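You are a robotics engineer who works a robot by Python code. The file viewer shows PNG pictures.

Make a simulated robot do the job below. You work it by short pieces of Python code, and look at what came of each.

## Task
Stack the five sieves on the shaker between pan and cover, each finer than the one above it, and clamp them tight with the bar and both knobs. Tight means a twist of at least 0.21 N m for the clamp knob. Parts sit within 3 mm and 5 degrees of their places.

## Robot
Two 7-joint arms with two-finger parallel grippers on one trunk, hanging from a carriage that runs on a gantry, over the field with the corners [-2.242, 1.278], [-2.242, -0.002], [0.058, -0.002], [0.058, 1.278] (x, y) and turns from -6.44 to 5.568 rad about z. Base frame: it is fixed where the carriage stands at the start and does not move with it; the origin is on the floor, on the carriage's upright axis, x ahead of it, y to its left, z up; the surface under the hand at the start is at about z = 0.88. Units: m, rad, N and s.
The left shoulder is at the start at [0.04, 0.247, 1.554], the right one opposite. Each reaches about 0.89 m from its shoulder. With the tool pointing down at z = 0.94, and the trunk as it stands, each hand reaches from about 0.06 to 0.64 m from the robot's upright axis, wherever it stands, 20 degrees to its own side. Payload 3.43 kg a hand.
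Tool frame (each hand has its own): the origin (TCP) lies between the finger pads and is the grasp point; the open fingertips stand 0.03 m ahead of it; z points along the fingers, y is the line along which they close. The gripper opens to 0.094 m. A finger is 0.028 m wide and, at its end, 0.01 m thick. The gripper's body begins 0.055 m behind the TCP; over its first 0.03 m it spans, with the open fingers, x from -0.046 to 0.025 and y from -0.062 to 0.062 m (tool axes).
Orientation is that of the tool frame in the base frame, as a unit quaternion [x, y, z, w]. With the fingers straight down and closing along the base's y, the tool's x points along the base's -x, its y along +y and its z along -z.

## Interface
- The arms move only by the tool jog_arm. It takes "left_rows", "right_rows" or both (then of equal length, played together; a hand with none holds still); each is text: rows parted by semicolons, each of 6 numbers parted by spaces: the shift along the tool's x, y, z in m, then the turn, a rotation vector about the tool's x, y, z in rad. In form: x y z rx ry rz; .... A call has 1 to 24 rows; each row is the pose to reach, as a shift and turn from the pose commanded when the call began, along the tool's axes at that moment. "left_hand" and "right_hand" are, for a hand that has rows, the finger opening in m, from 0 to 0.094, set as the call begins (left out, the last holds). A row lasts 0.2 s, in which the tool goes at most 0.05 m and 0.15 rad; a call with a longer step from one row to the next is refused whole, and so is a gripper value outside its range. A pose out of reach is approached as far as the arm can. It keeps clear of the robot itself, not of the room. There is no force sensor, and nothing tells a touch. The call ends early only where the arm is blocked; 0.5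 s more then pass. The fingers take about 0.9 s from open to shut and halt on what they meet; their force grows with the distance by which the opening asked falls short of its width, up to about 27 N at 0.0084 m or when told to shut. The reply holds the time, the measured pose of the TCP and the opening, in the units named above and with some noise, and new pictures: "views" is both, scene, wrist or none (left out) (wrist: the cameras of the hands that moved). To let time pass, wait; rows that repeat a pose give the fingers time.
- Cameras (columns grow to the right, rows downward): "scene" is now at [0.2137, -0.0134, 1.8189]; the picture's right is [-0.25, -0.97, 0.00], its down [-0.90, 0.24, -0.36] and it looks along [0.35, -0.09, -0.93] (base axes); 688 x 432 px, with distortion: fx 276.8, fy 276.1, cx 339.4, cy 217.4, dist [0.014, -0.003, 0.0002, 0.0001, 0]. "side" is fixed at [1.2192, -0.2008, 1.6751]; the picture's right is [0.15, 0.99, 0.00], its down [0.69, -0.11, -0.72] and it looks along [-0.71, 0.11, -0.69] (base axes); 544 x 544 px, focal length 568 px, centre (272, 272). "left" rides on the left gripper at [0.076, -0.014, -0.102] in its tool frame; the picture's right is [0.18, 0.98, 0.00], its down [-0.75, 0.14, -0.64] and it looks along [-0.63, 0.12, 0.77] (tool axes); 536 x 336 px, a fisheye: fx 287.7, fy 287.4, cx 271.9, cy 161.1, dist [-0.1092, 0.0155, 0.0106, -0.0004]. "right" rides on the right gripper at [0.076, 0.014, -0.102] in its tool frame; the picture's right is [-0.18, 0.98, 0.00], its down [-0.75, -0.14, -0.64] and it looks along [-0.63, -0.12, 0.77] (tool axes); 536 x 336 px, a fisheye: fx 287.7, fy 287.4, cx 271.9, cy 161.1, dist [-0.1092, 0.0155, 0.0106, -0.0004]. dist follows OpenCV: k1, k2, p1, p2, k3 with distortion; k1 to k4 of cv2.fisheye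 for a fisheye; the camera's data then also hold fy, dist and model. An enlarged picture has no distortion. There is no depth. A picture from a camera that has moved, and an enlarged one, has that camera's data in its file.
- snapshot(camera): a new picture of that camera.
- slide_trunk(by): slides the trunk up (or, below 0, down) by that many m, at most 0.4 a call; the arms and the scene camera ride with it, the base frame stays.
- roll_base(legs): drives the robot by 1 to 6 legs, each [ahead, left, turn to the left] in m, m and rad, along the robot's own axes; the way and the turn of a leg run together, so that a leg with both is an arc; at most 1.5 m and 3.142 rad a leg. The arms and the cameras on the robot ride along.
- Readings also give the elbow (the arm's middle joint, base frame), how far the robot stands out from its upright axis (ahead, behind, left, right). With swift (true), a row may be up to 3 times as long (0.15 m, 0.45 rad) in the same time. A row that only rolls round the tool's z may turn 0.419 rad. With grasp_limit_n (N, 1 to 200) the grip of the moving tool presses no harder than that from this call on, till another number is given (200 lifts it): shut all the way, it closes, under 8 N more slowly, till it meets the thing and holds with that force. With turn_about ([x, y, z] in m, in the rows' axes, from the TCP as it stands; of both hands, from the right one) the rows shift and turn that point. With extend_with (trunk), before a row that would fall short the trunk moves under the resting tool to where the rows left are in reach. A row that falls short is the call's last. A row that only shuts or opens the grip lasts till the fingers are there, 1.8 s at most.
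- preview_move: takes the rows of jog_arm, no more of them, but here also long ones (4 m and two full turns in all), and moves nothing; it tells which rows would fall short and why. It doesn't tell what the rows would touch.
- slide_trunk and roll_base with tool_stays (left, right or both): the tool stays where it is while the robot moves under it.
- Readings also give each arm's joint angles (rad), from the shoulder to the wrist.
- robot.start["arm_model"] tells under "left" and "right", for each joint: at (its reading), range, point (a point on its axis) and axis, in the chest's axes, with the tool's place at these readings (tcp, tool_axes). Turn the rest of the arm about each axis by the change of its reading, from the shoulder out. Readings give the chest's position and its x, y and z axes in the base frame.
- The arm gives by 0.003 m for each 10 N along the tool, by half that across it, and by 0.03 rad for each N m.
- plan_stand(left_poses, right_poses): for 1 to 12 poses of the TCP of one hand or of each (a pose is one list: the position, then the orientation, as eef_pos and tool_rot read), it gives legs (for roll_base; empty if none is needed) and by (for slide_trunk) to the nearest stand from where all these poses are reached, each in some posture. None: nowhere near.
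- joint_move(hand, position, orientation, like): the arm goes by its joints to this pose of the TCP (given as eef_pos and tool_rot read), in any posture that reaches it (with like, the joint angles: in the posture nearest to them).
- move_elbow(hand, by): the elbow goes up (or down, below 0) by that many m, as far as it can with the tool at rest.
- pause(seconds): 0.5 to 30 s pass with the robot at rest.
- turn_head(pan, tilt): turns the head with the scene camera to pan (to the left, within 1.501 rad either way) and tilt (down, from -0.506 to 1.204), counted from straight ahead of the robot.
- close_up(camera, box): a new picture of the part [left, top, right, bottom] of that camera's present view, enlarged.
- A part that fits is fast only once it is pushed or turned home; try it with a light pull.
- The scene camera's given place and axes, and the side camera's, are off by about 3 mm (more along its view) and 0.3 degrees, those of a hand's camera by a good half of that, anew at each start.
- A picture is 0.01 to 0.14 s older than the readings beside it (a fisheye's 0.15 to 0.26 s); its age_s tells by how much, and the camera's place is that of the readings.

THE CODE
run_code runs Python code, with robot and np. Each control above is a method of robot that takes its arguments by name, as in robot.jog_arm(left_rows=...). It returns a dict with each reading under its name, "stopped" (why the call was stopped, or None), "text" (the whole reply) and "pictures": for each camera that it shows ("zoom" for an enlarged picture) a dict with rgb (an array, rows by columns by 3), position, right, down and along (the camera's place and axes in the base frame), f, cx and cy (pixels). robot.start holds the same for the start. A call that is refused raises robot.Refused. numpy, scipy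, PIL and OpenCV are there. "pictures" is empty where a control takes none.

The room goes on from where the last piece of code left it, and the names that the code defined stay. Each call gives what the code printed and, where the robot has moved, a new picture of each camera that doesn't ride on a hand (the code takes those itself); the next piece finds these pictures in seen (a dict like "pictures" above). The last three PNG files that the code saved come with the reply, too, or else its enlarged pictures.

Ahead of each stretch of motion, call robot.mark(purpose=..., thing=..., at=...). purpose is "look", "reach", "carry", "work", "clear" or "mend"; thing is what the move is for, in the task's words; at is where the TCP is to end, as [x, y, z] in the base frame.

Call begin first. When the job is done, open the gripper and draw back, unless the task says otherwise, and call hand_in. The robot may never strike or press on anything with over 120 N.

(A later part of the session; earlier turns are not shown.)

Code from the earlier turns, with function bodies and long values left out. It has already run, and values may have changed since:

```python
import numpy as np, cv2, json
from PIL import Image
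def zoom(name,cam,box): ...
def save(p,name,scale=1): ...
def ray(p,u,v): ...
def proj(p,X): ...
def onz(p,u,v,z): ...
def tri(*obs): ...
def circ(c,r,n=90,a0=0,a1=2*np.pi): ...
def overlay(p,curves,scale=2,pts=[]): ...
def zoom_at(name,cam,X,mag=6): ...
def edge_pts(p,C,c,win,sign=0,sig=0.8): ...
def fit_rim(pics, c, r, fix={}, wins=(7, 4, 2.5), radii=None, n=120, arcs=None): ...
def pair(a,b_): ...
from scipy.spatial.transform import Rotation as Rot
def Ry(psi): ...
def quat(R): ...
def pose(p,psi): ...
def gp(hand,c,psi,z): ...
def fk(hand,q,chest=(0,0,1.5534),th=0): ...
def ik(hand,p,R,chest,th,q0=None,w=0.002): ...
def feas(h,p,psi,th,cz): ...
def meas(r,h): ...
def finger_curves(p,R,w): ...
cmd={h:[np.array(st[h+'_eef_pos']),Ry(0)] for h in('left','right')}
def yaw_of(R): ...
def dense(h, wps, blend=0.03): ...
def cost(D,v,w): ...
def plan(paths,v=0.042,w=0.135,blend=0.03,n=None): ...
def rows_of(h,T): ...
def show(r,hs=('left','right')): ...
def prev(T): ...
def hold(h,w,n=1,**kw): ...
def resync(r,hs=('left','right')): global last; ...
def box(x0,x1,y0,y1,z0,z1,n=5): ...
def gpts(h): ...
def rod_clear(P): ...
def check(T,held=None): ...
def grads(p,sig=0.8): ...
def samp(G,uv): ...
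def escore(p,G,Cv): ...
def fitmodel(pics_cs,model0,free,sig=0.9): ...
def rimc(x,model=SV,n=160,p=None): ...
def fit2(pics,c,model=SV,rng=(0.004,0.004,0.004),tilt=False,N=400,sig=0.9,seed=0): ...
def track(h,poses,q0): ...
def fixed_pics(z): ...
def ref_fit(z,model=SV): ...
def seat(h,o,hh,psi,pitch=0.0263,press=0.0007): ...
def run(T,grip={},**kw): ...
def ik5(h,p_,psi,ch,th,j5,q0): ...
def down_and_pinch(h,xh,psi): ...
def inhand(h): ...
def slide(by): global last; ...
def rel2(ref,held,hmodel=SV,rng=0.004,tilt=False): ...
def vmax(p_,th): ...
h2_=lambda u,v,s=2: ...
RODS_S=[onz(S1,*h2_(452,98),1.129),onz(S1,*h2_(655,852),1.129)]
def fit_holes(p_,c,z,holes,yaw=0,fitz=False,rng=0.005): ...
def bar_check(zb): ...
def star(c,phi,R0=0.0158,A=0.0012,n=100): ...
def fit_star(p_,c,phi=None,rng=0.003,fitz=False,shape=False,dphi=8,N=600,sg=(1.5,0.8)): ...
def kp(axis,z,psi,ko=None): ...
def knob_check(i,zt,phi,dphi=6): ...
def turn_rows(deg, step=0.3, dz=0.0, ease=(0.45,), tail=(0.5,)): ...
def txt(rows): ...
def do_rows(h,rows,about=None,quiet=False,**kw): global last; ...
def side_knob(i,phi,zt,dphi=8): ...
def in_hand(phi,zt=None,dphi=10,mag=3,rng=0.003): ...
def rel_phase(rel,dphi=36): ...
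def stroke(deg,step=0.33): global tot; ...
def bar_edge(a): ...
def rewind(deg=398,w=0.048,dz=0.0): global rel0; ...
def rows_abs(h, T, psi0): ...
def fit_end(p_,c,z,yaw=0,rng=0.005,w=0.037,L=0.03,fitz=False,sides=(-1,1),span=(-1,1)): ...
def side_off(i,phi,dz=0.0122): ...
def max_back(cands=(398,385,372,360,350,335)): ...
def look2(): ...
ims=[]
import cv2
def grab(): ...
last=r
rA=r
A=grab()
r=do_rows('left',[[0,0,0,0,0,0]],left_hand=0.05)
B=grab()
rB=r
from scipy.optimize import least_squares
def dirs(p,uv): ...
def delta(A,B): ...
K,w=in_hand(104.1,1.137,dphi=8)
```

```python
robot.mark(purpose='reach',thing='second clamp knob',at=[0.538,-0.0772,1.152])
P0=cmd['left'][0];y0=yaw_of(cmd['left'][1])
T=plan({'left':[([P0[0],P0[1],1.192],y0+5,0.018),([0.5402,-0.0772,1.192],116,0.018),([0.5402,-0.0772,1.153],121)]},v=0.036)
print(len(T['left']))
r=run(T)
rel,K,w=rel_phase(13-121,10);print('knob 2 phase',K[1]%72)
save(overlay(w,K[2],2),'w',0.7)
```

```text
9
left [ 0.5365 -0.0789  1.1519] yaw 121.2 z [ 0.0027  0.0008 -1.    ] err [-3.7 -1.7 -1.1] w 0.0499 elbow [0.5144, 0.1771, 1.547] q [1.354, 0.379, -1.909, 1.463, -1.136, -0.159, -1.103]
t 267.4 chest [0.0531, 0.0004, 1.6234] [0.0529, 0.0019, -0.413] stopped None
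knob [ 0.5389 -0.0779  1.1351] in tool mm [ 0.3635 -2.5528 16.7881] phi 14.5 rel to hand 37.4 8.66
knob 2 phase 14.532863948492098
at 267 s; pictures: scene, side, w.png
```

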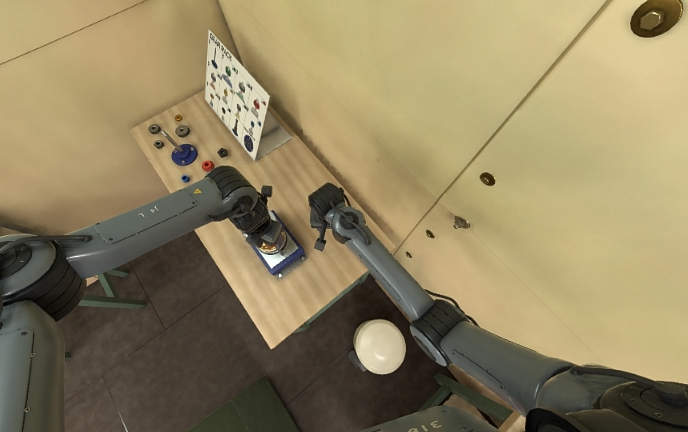

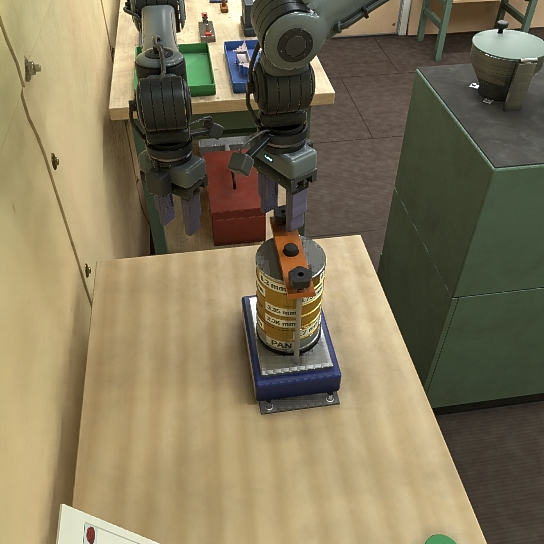

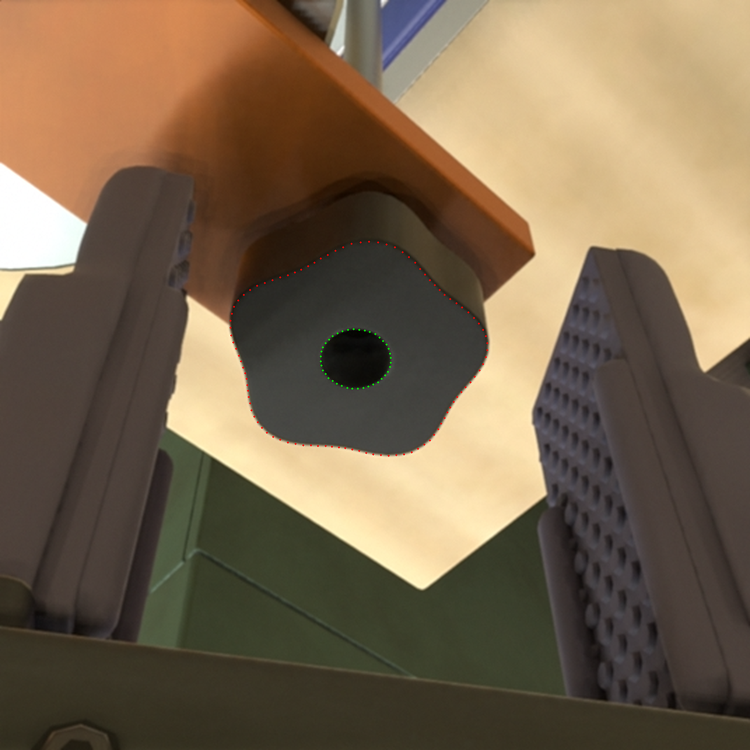

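```python
robot.mark(purpose='work',thing='second clamp knob',at=[0.538,-0.0772,1.152])
r=do_rows('left',[[0,-0.0026,0,0,0,0]],left_hand=0.0)
assert r['left_gripper_width']<0.034
rel0,K,w=rel_phase(36,8);print('phase gripped',K[1]%72)
r=do_rows('left',[[0,0,0,0,0,np.radians(x)] for x in (3,6.5,10,12)]);rA=r
print('lag',(yaw_of(meas(r,'left')[1])-yaw_of(cmd['left'][1])+180)%360-180)
rel,K,w=rel_phase(44,20);print('phase after',K[1]%72)
A=grab()
save(overlay(w,K[2],2),'w',0.7)
```

```text
left [ 0.5392 -0.0785  1.1522] yaw 121.2 z [-0.0017  0.001  -1.    ] err [-3.2286 -2.6391 -0.8   ] w 0.0307 elbow [0.5178, 0.177, 1.5417] q [1.354, 0.386, -1.909, 1.463, -1.133, -0.154, -1.112]
t 268.3 chest [0.0529, 0.0005, 1.6234] [0.0529, 0.0019, -0.413] stopped None
knob [ 0.5368 -0.0782  1.1364] in tool mm [-1.4473  1.921  15.7871] phi 158.8 rel to hand 37.7 6.3
phase gripped 14.832533707286046
left [ 0.5387 -0.079   1.1518] yaw 109.8 z [-0.0023 -0.0033 -1.    ] err [-3.7286 -3.1391 -1.2   ] w 0.0317 elbow [0.5183, 0.1723, 1.548] q [1.375, 0.38, -1.943, 1.468, -1.107, -0.133, -1.299]
t 269.4 chest [0.0529, 0.0002, 1.6234] [0.0529, 0.0019, -0.413] stopped None
lag 0.7904105243068216
knob [ 0.5376 -0.0787  1.1376] in tool mm [-0.7152  0.8762 14.1654] phi 155.2 rel to hand 45.4 6.89
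phase after 11.155389750638136
at 269 s; pictures: scene, side, w.png
```

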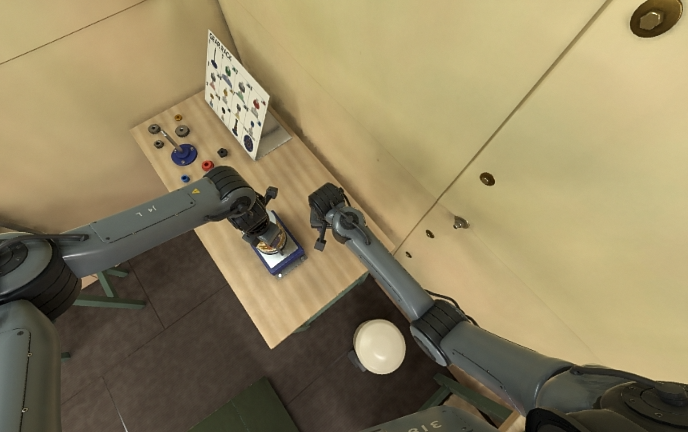

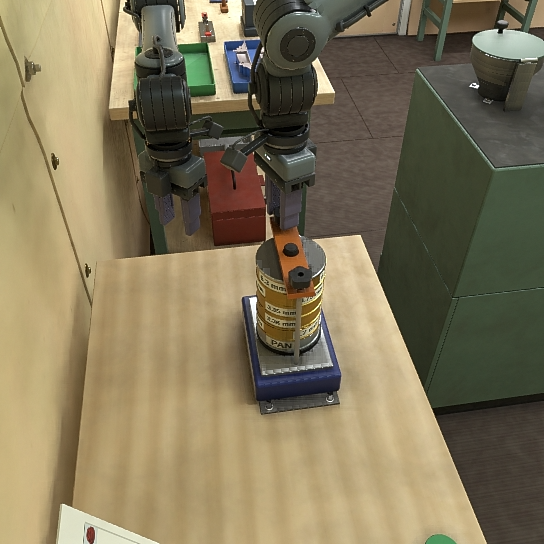

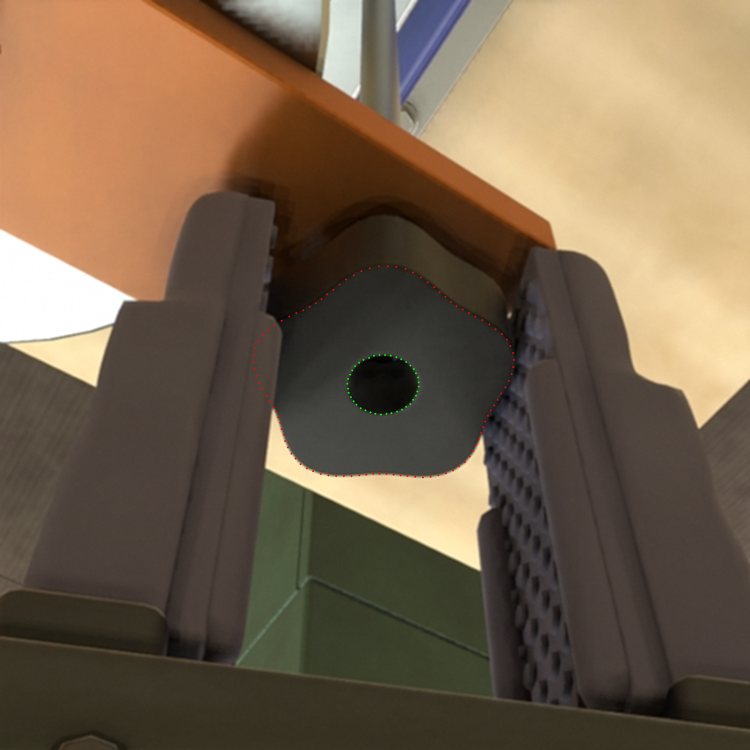

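```python
rel,K,w=rel_phase(46,10);print('phase under load',K[1]%72)
A=grab()
robot.mark(purpose='clear',thing='second clamp knob',at=[0.50,0.13,1.22])
r=do_rows('left',[[0,0,0,0,0,0]],left_hand=0.055)
B=grab();delta(A,B)
rel,K,w=rel_phase(48,10);print('phase released',K[1]%72)
save(overlay(w,K[2],2),'w',0.7)
```

```text
knob [ 0.5376 -0.0787  1.1376] in tool mm [-0.7354  0.8772 14.1917] phi 155.2 rel to hand 45.4 6.78
phase under load 11.172455887261293
left [ 0.5402 -0.0776  1.1517] yaw 109.0 z [-0.0016  0.0012 -1.    ] err [-2.2286 -1.7391 -1.3   ] w 0.0547 elbow [0.5174, 0.1756, 1.5504] q [1.377, 0.379, -1.948, 1.466, -1.11, -0.134, -1.311]
t 270.2 chest [0.0531, 0.0004, 1.6234] [0.0529, 0.0019, -0.413] stopped None
94 rot deg [-0.241   0.149  -2.8353] shift mm [-0.9845  1.7965 -3.5716] median res px 1.4834168975956743
knob [ 0.537  -0.0784  1.1367] in tool mm [-0.2278  3.2437 15.0213] phi 158.1 rel to hand 49.1 8.78
phase released 14.061462852966713
at 270 s; pictures: scene, side, w.png
```

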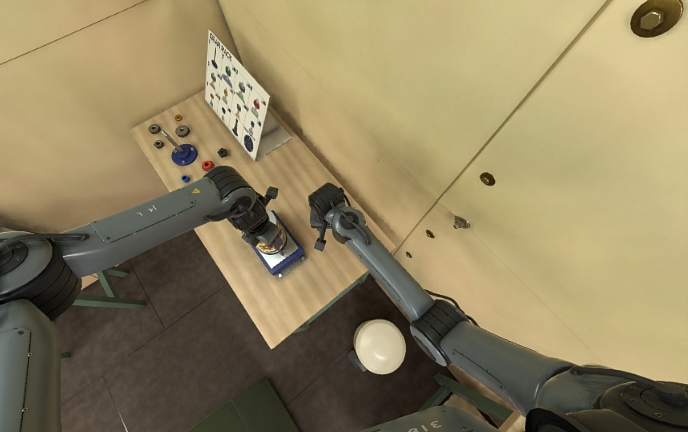

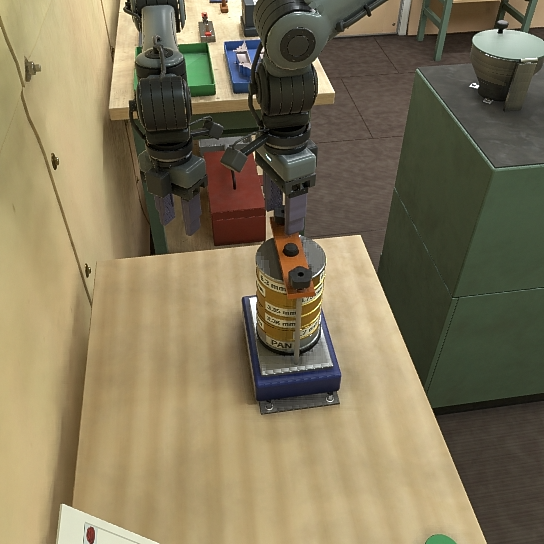

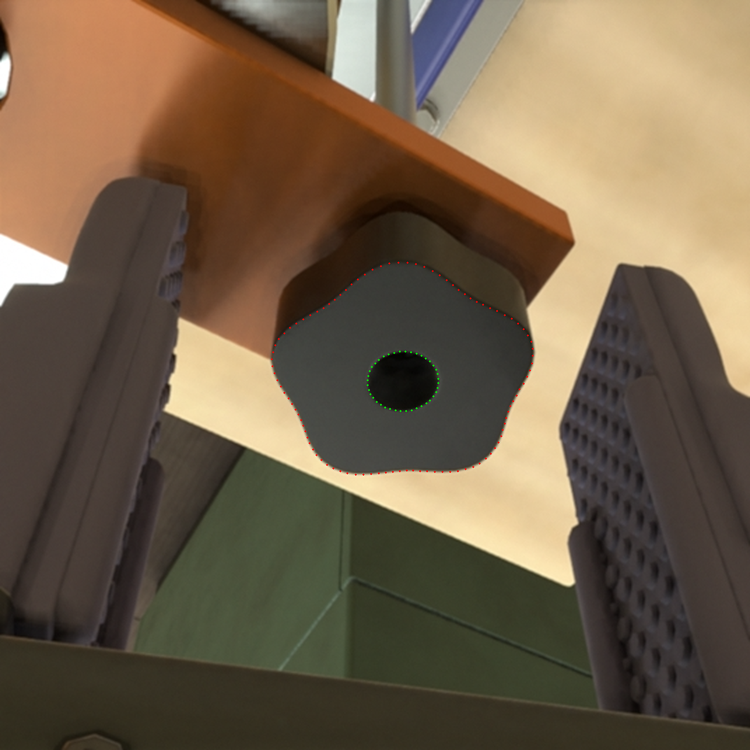

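```python
P0=cmd['left'][0];y0=yaw_of(cmd['left'][1])
T=plan({'left':[([P0[0],P0[1],1.215],y0+4,0.025),([0.52,0.11,1.235],y0+35)]},v=0.04)
r=run(T)
s=zoom_at('fin','side',[0.61,-0.078,1.02],2.8);save(s,'a',2)
c=zoom_at('fin2','scene',[0.61,-0.078,1.06],5);save(c,'b',1.6)
n2=side_knob(0,14,1.1382);n1=side_knob(1,32,1.1383)
save(np.hstack([n2[2]['rgb'],n1[2]['rgb']]),'c',1.5)
```

```text
left [0.5179 0.1113 1.2325] yaw 143.9 z [ 0.0044  0.0007 -1.    ] err [-2.1  1.3 -2.5] w 0.0547 elbow [0.4829, 0.3802, 1.5931] q [1.482, 1.009, -1.876, 2.049, -1.25, -0.218, -0.777]
t 272.5 chest [0.0539, 0.0003, 1.6217] [0.0529, 0.0019, -0.413] stopped None
if on axis: top 1.1383 y off 0.1 phi 14.4 7.43
if on axis: top 1.1385 y off 0.1 phi 32.0 7.3
at 272 s; pictures: scene, side, a.png, b.png, c.png
```

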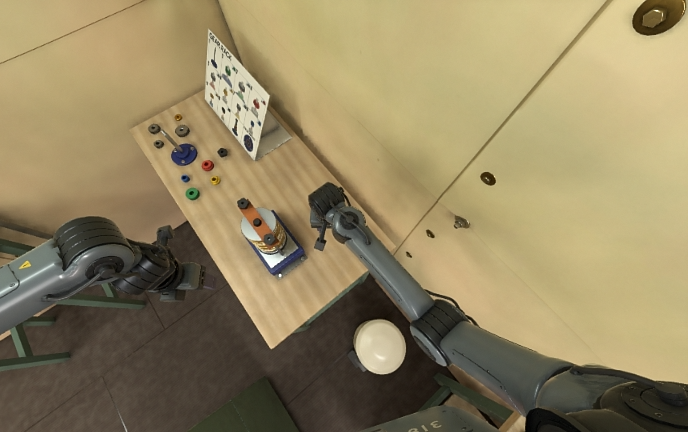

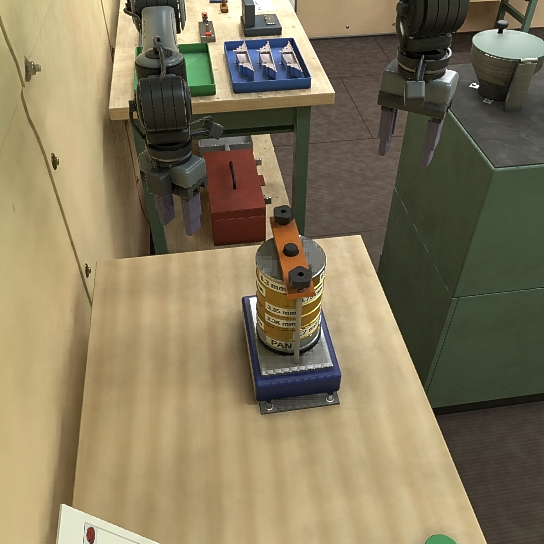

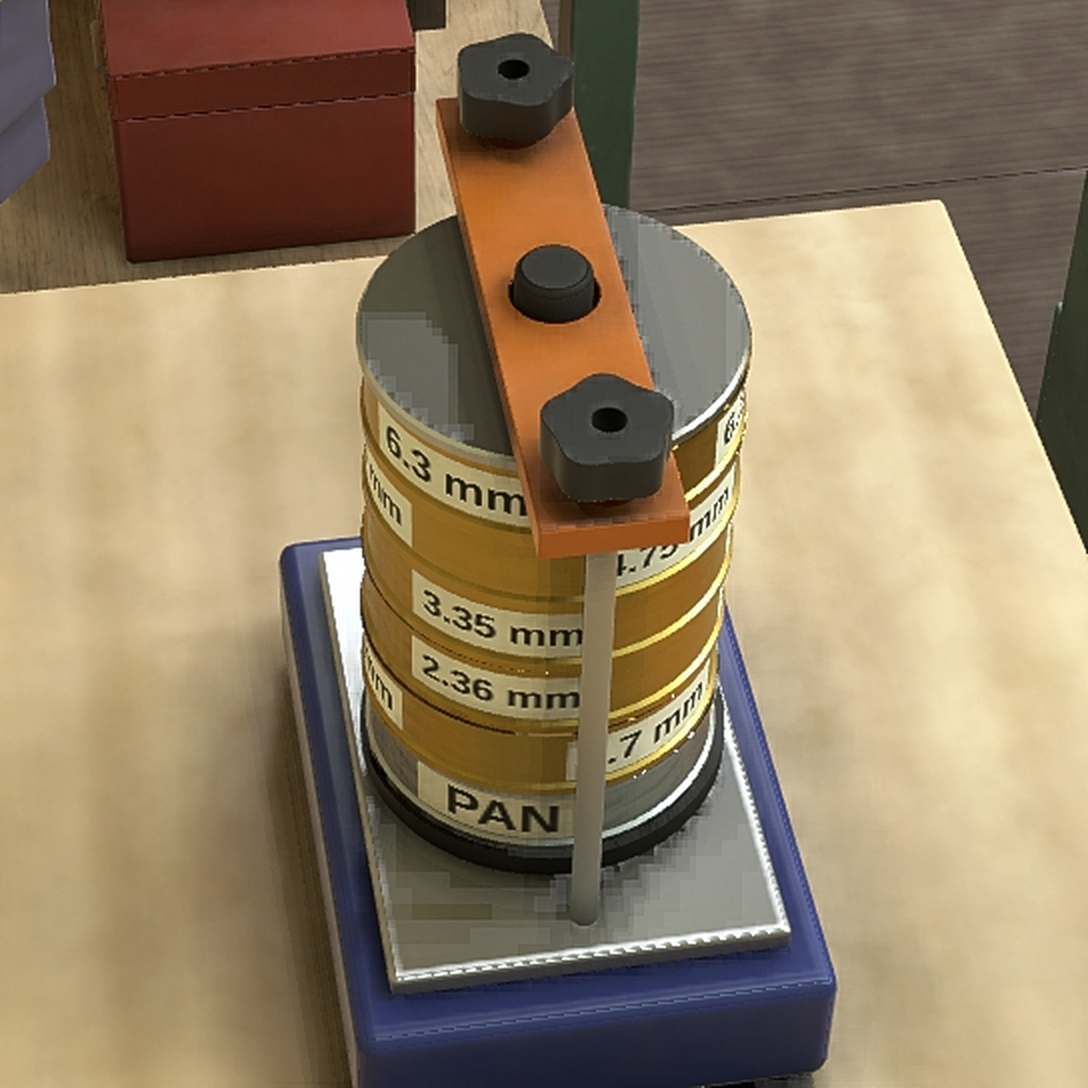

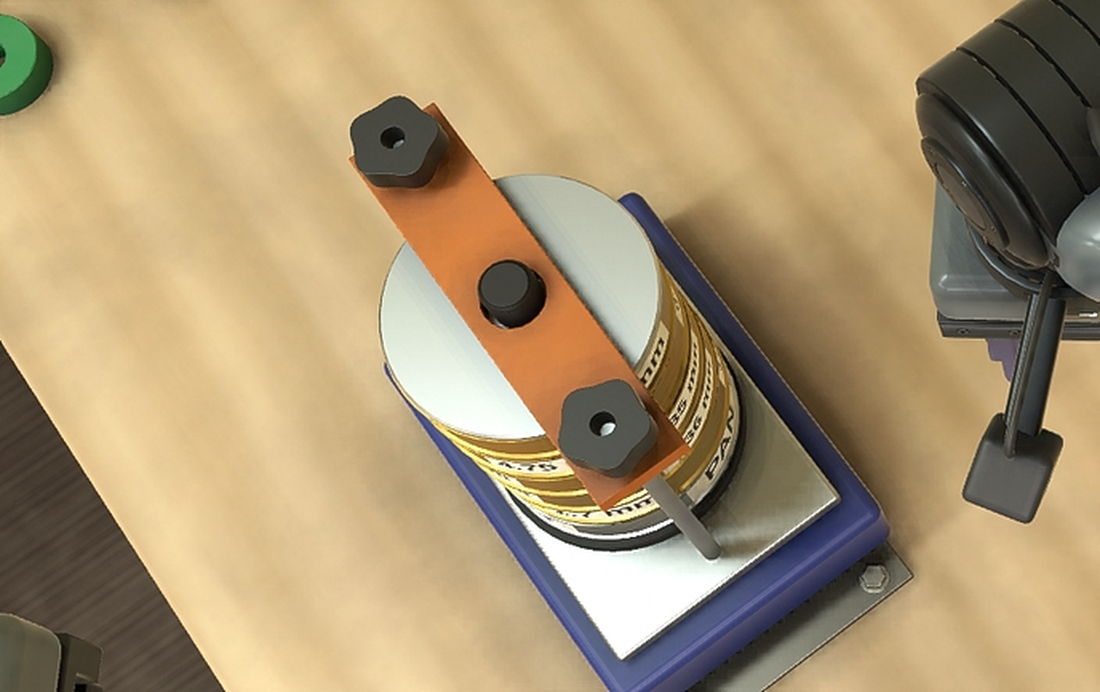

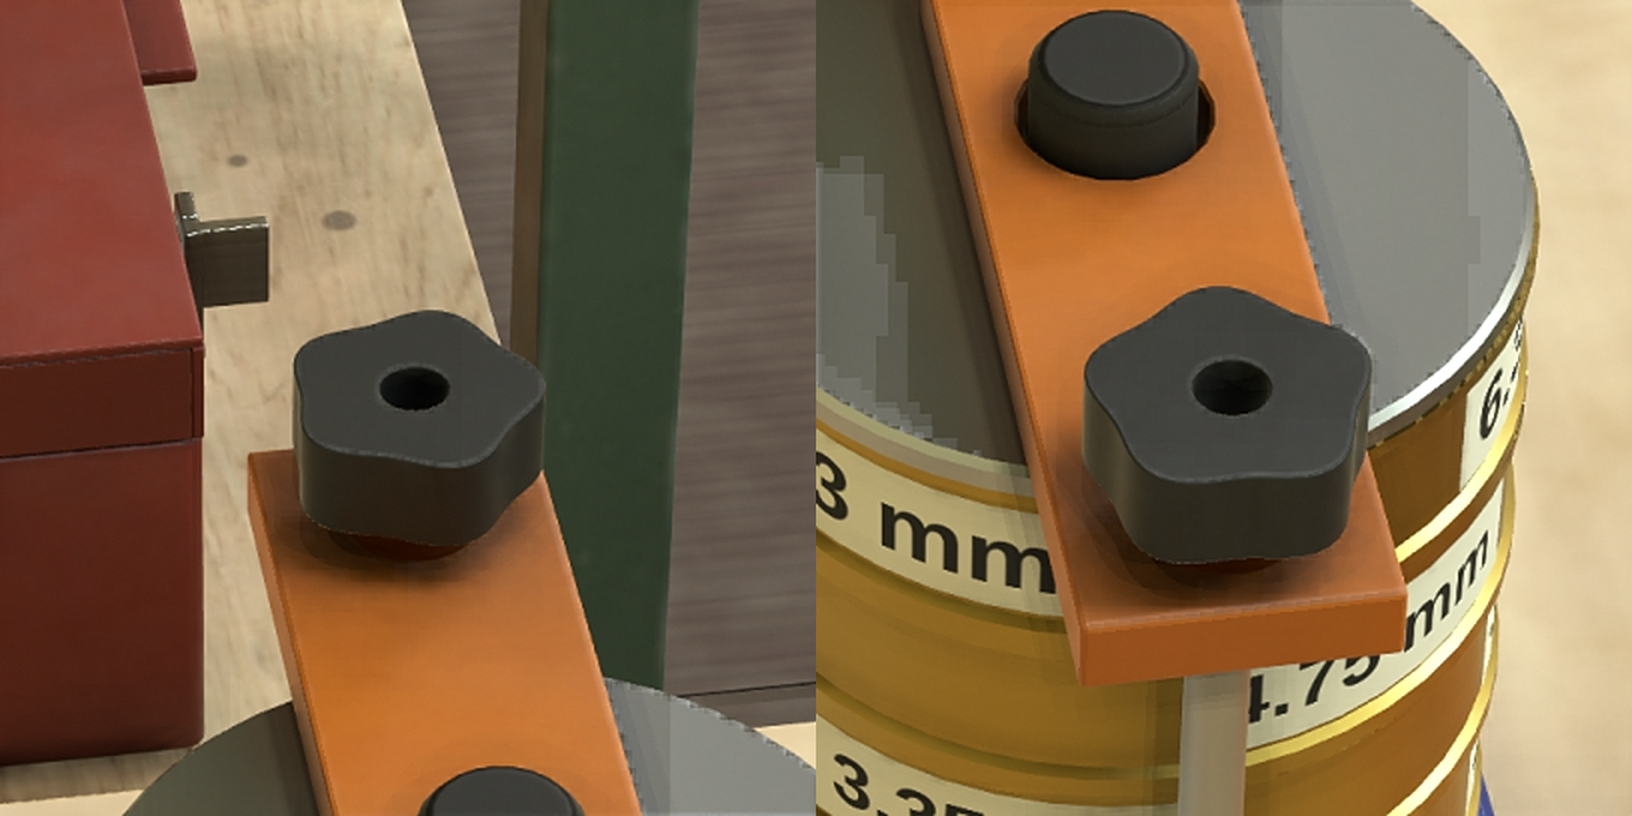

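Request:
hand_in()

```text
Handed in.
```

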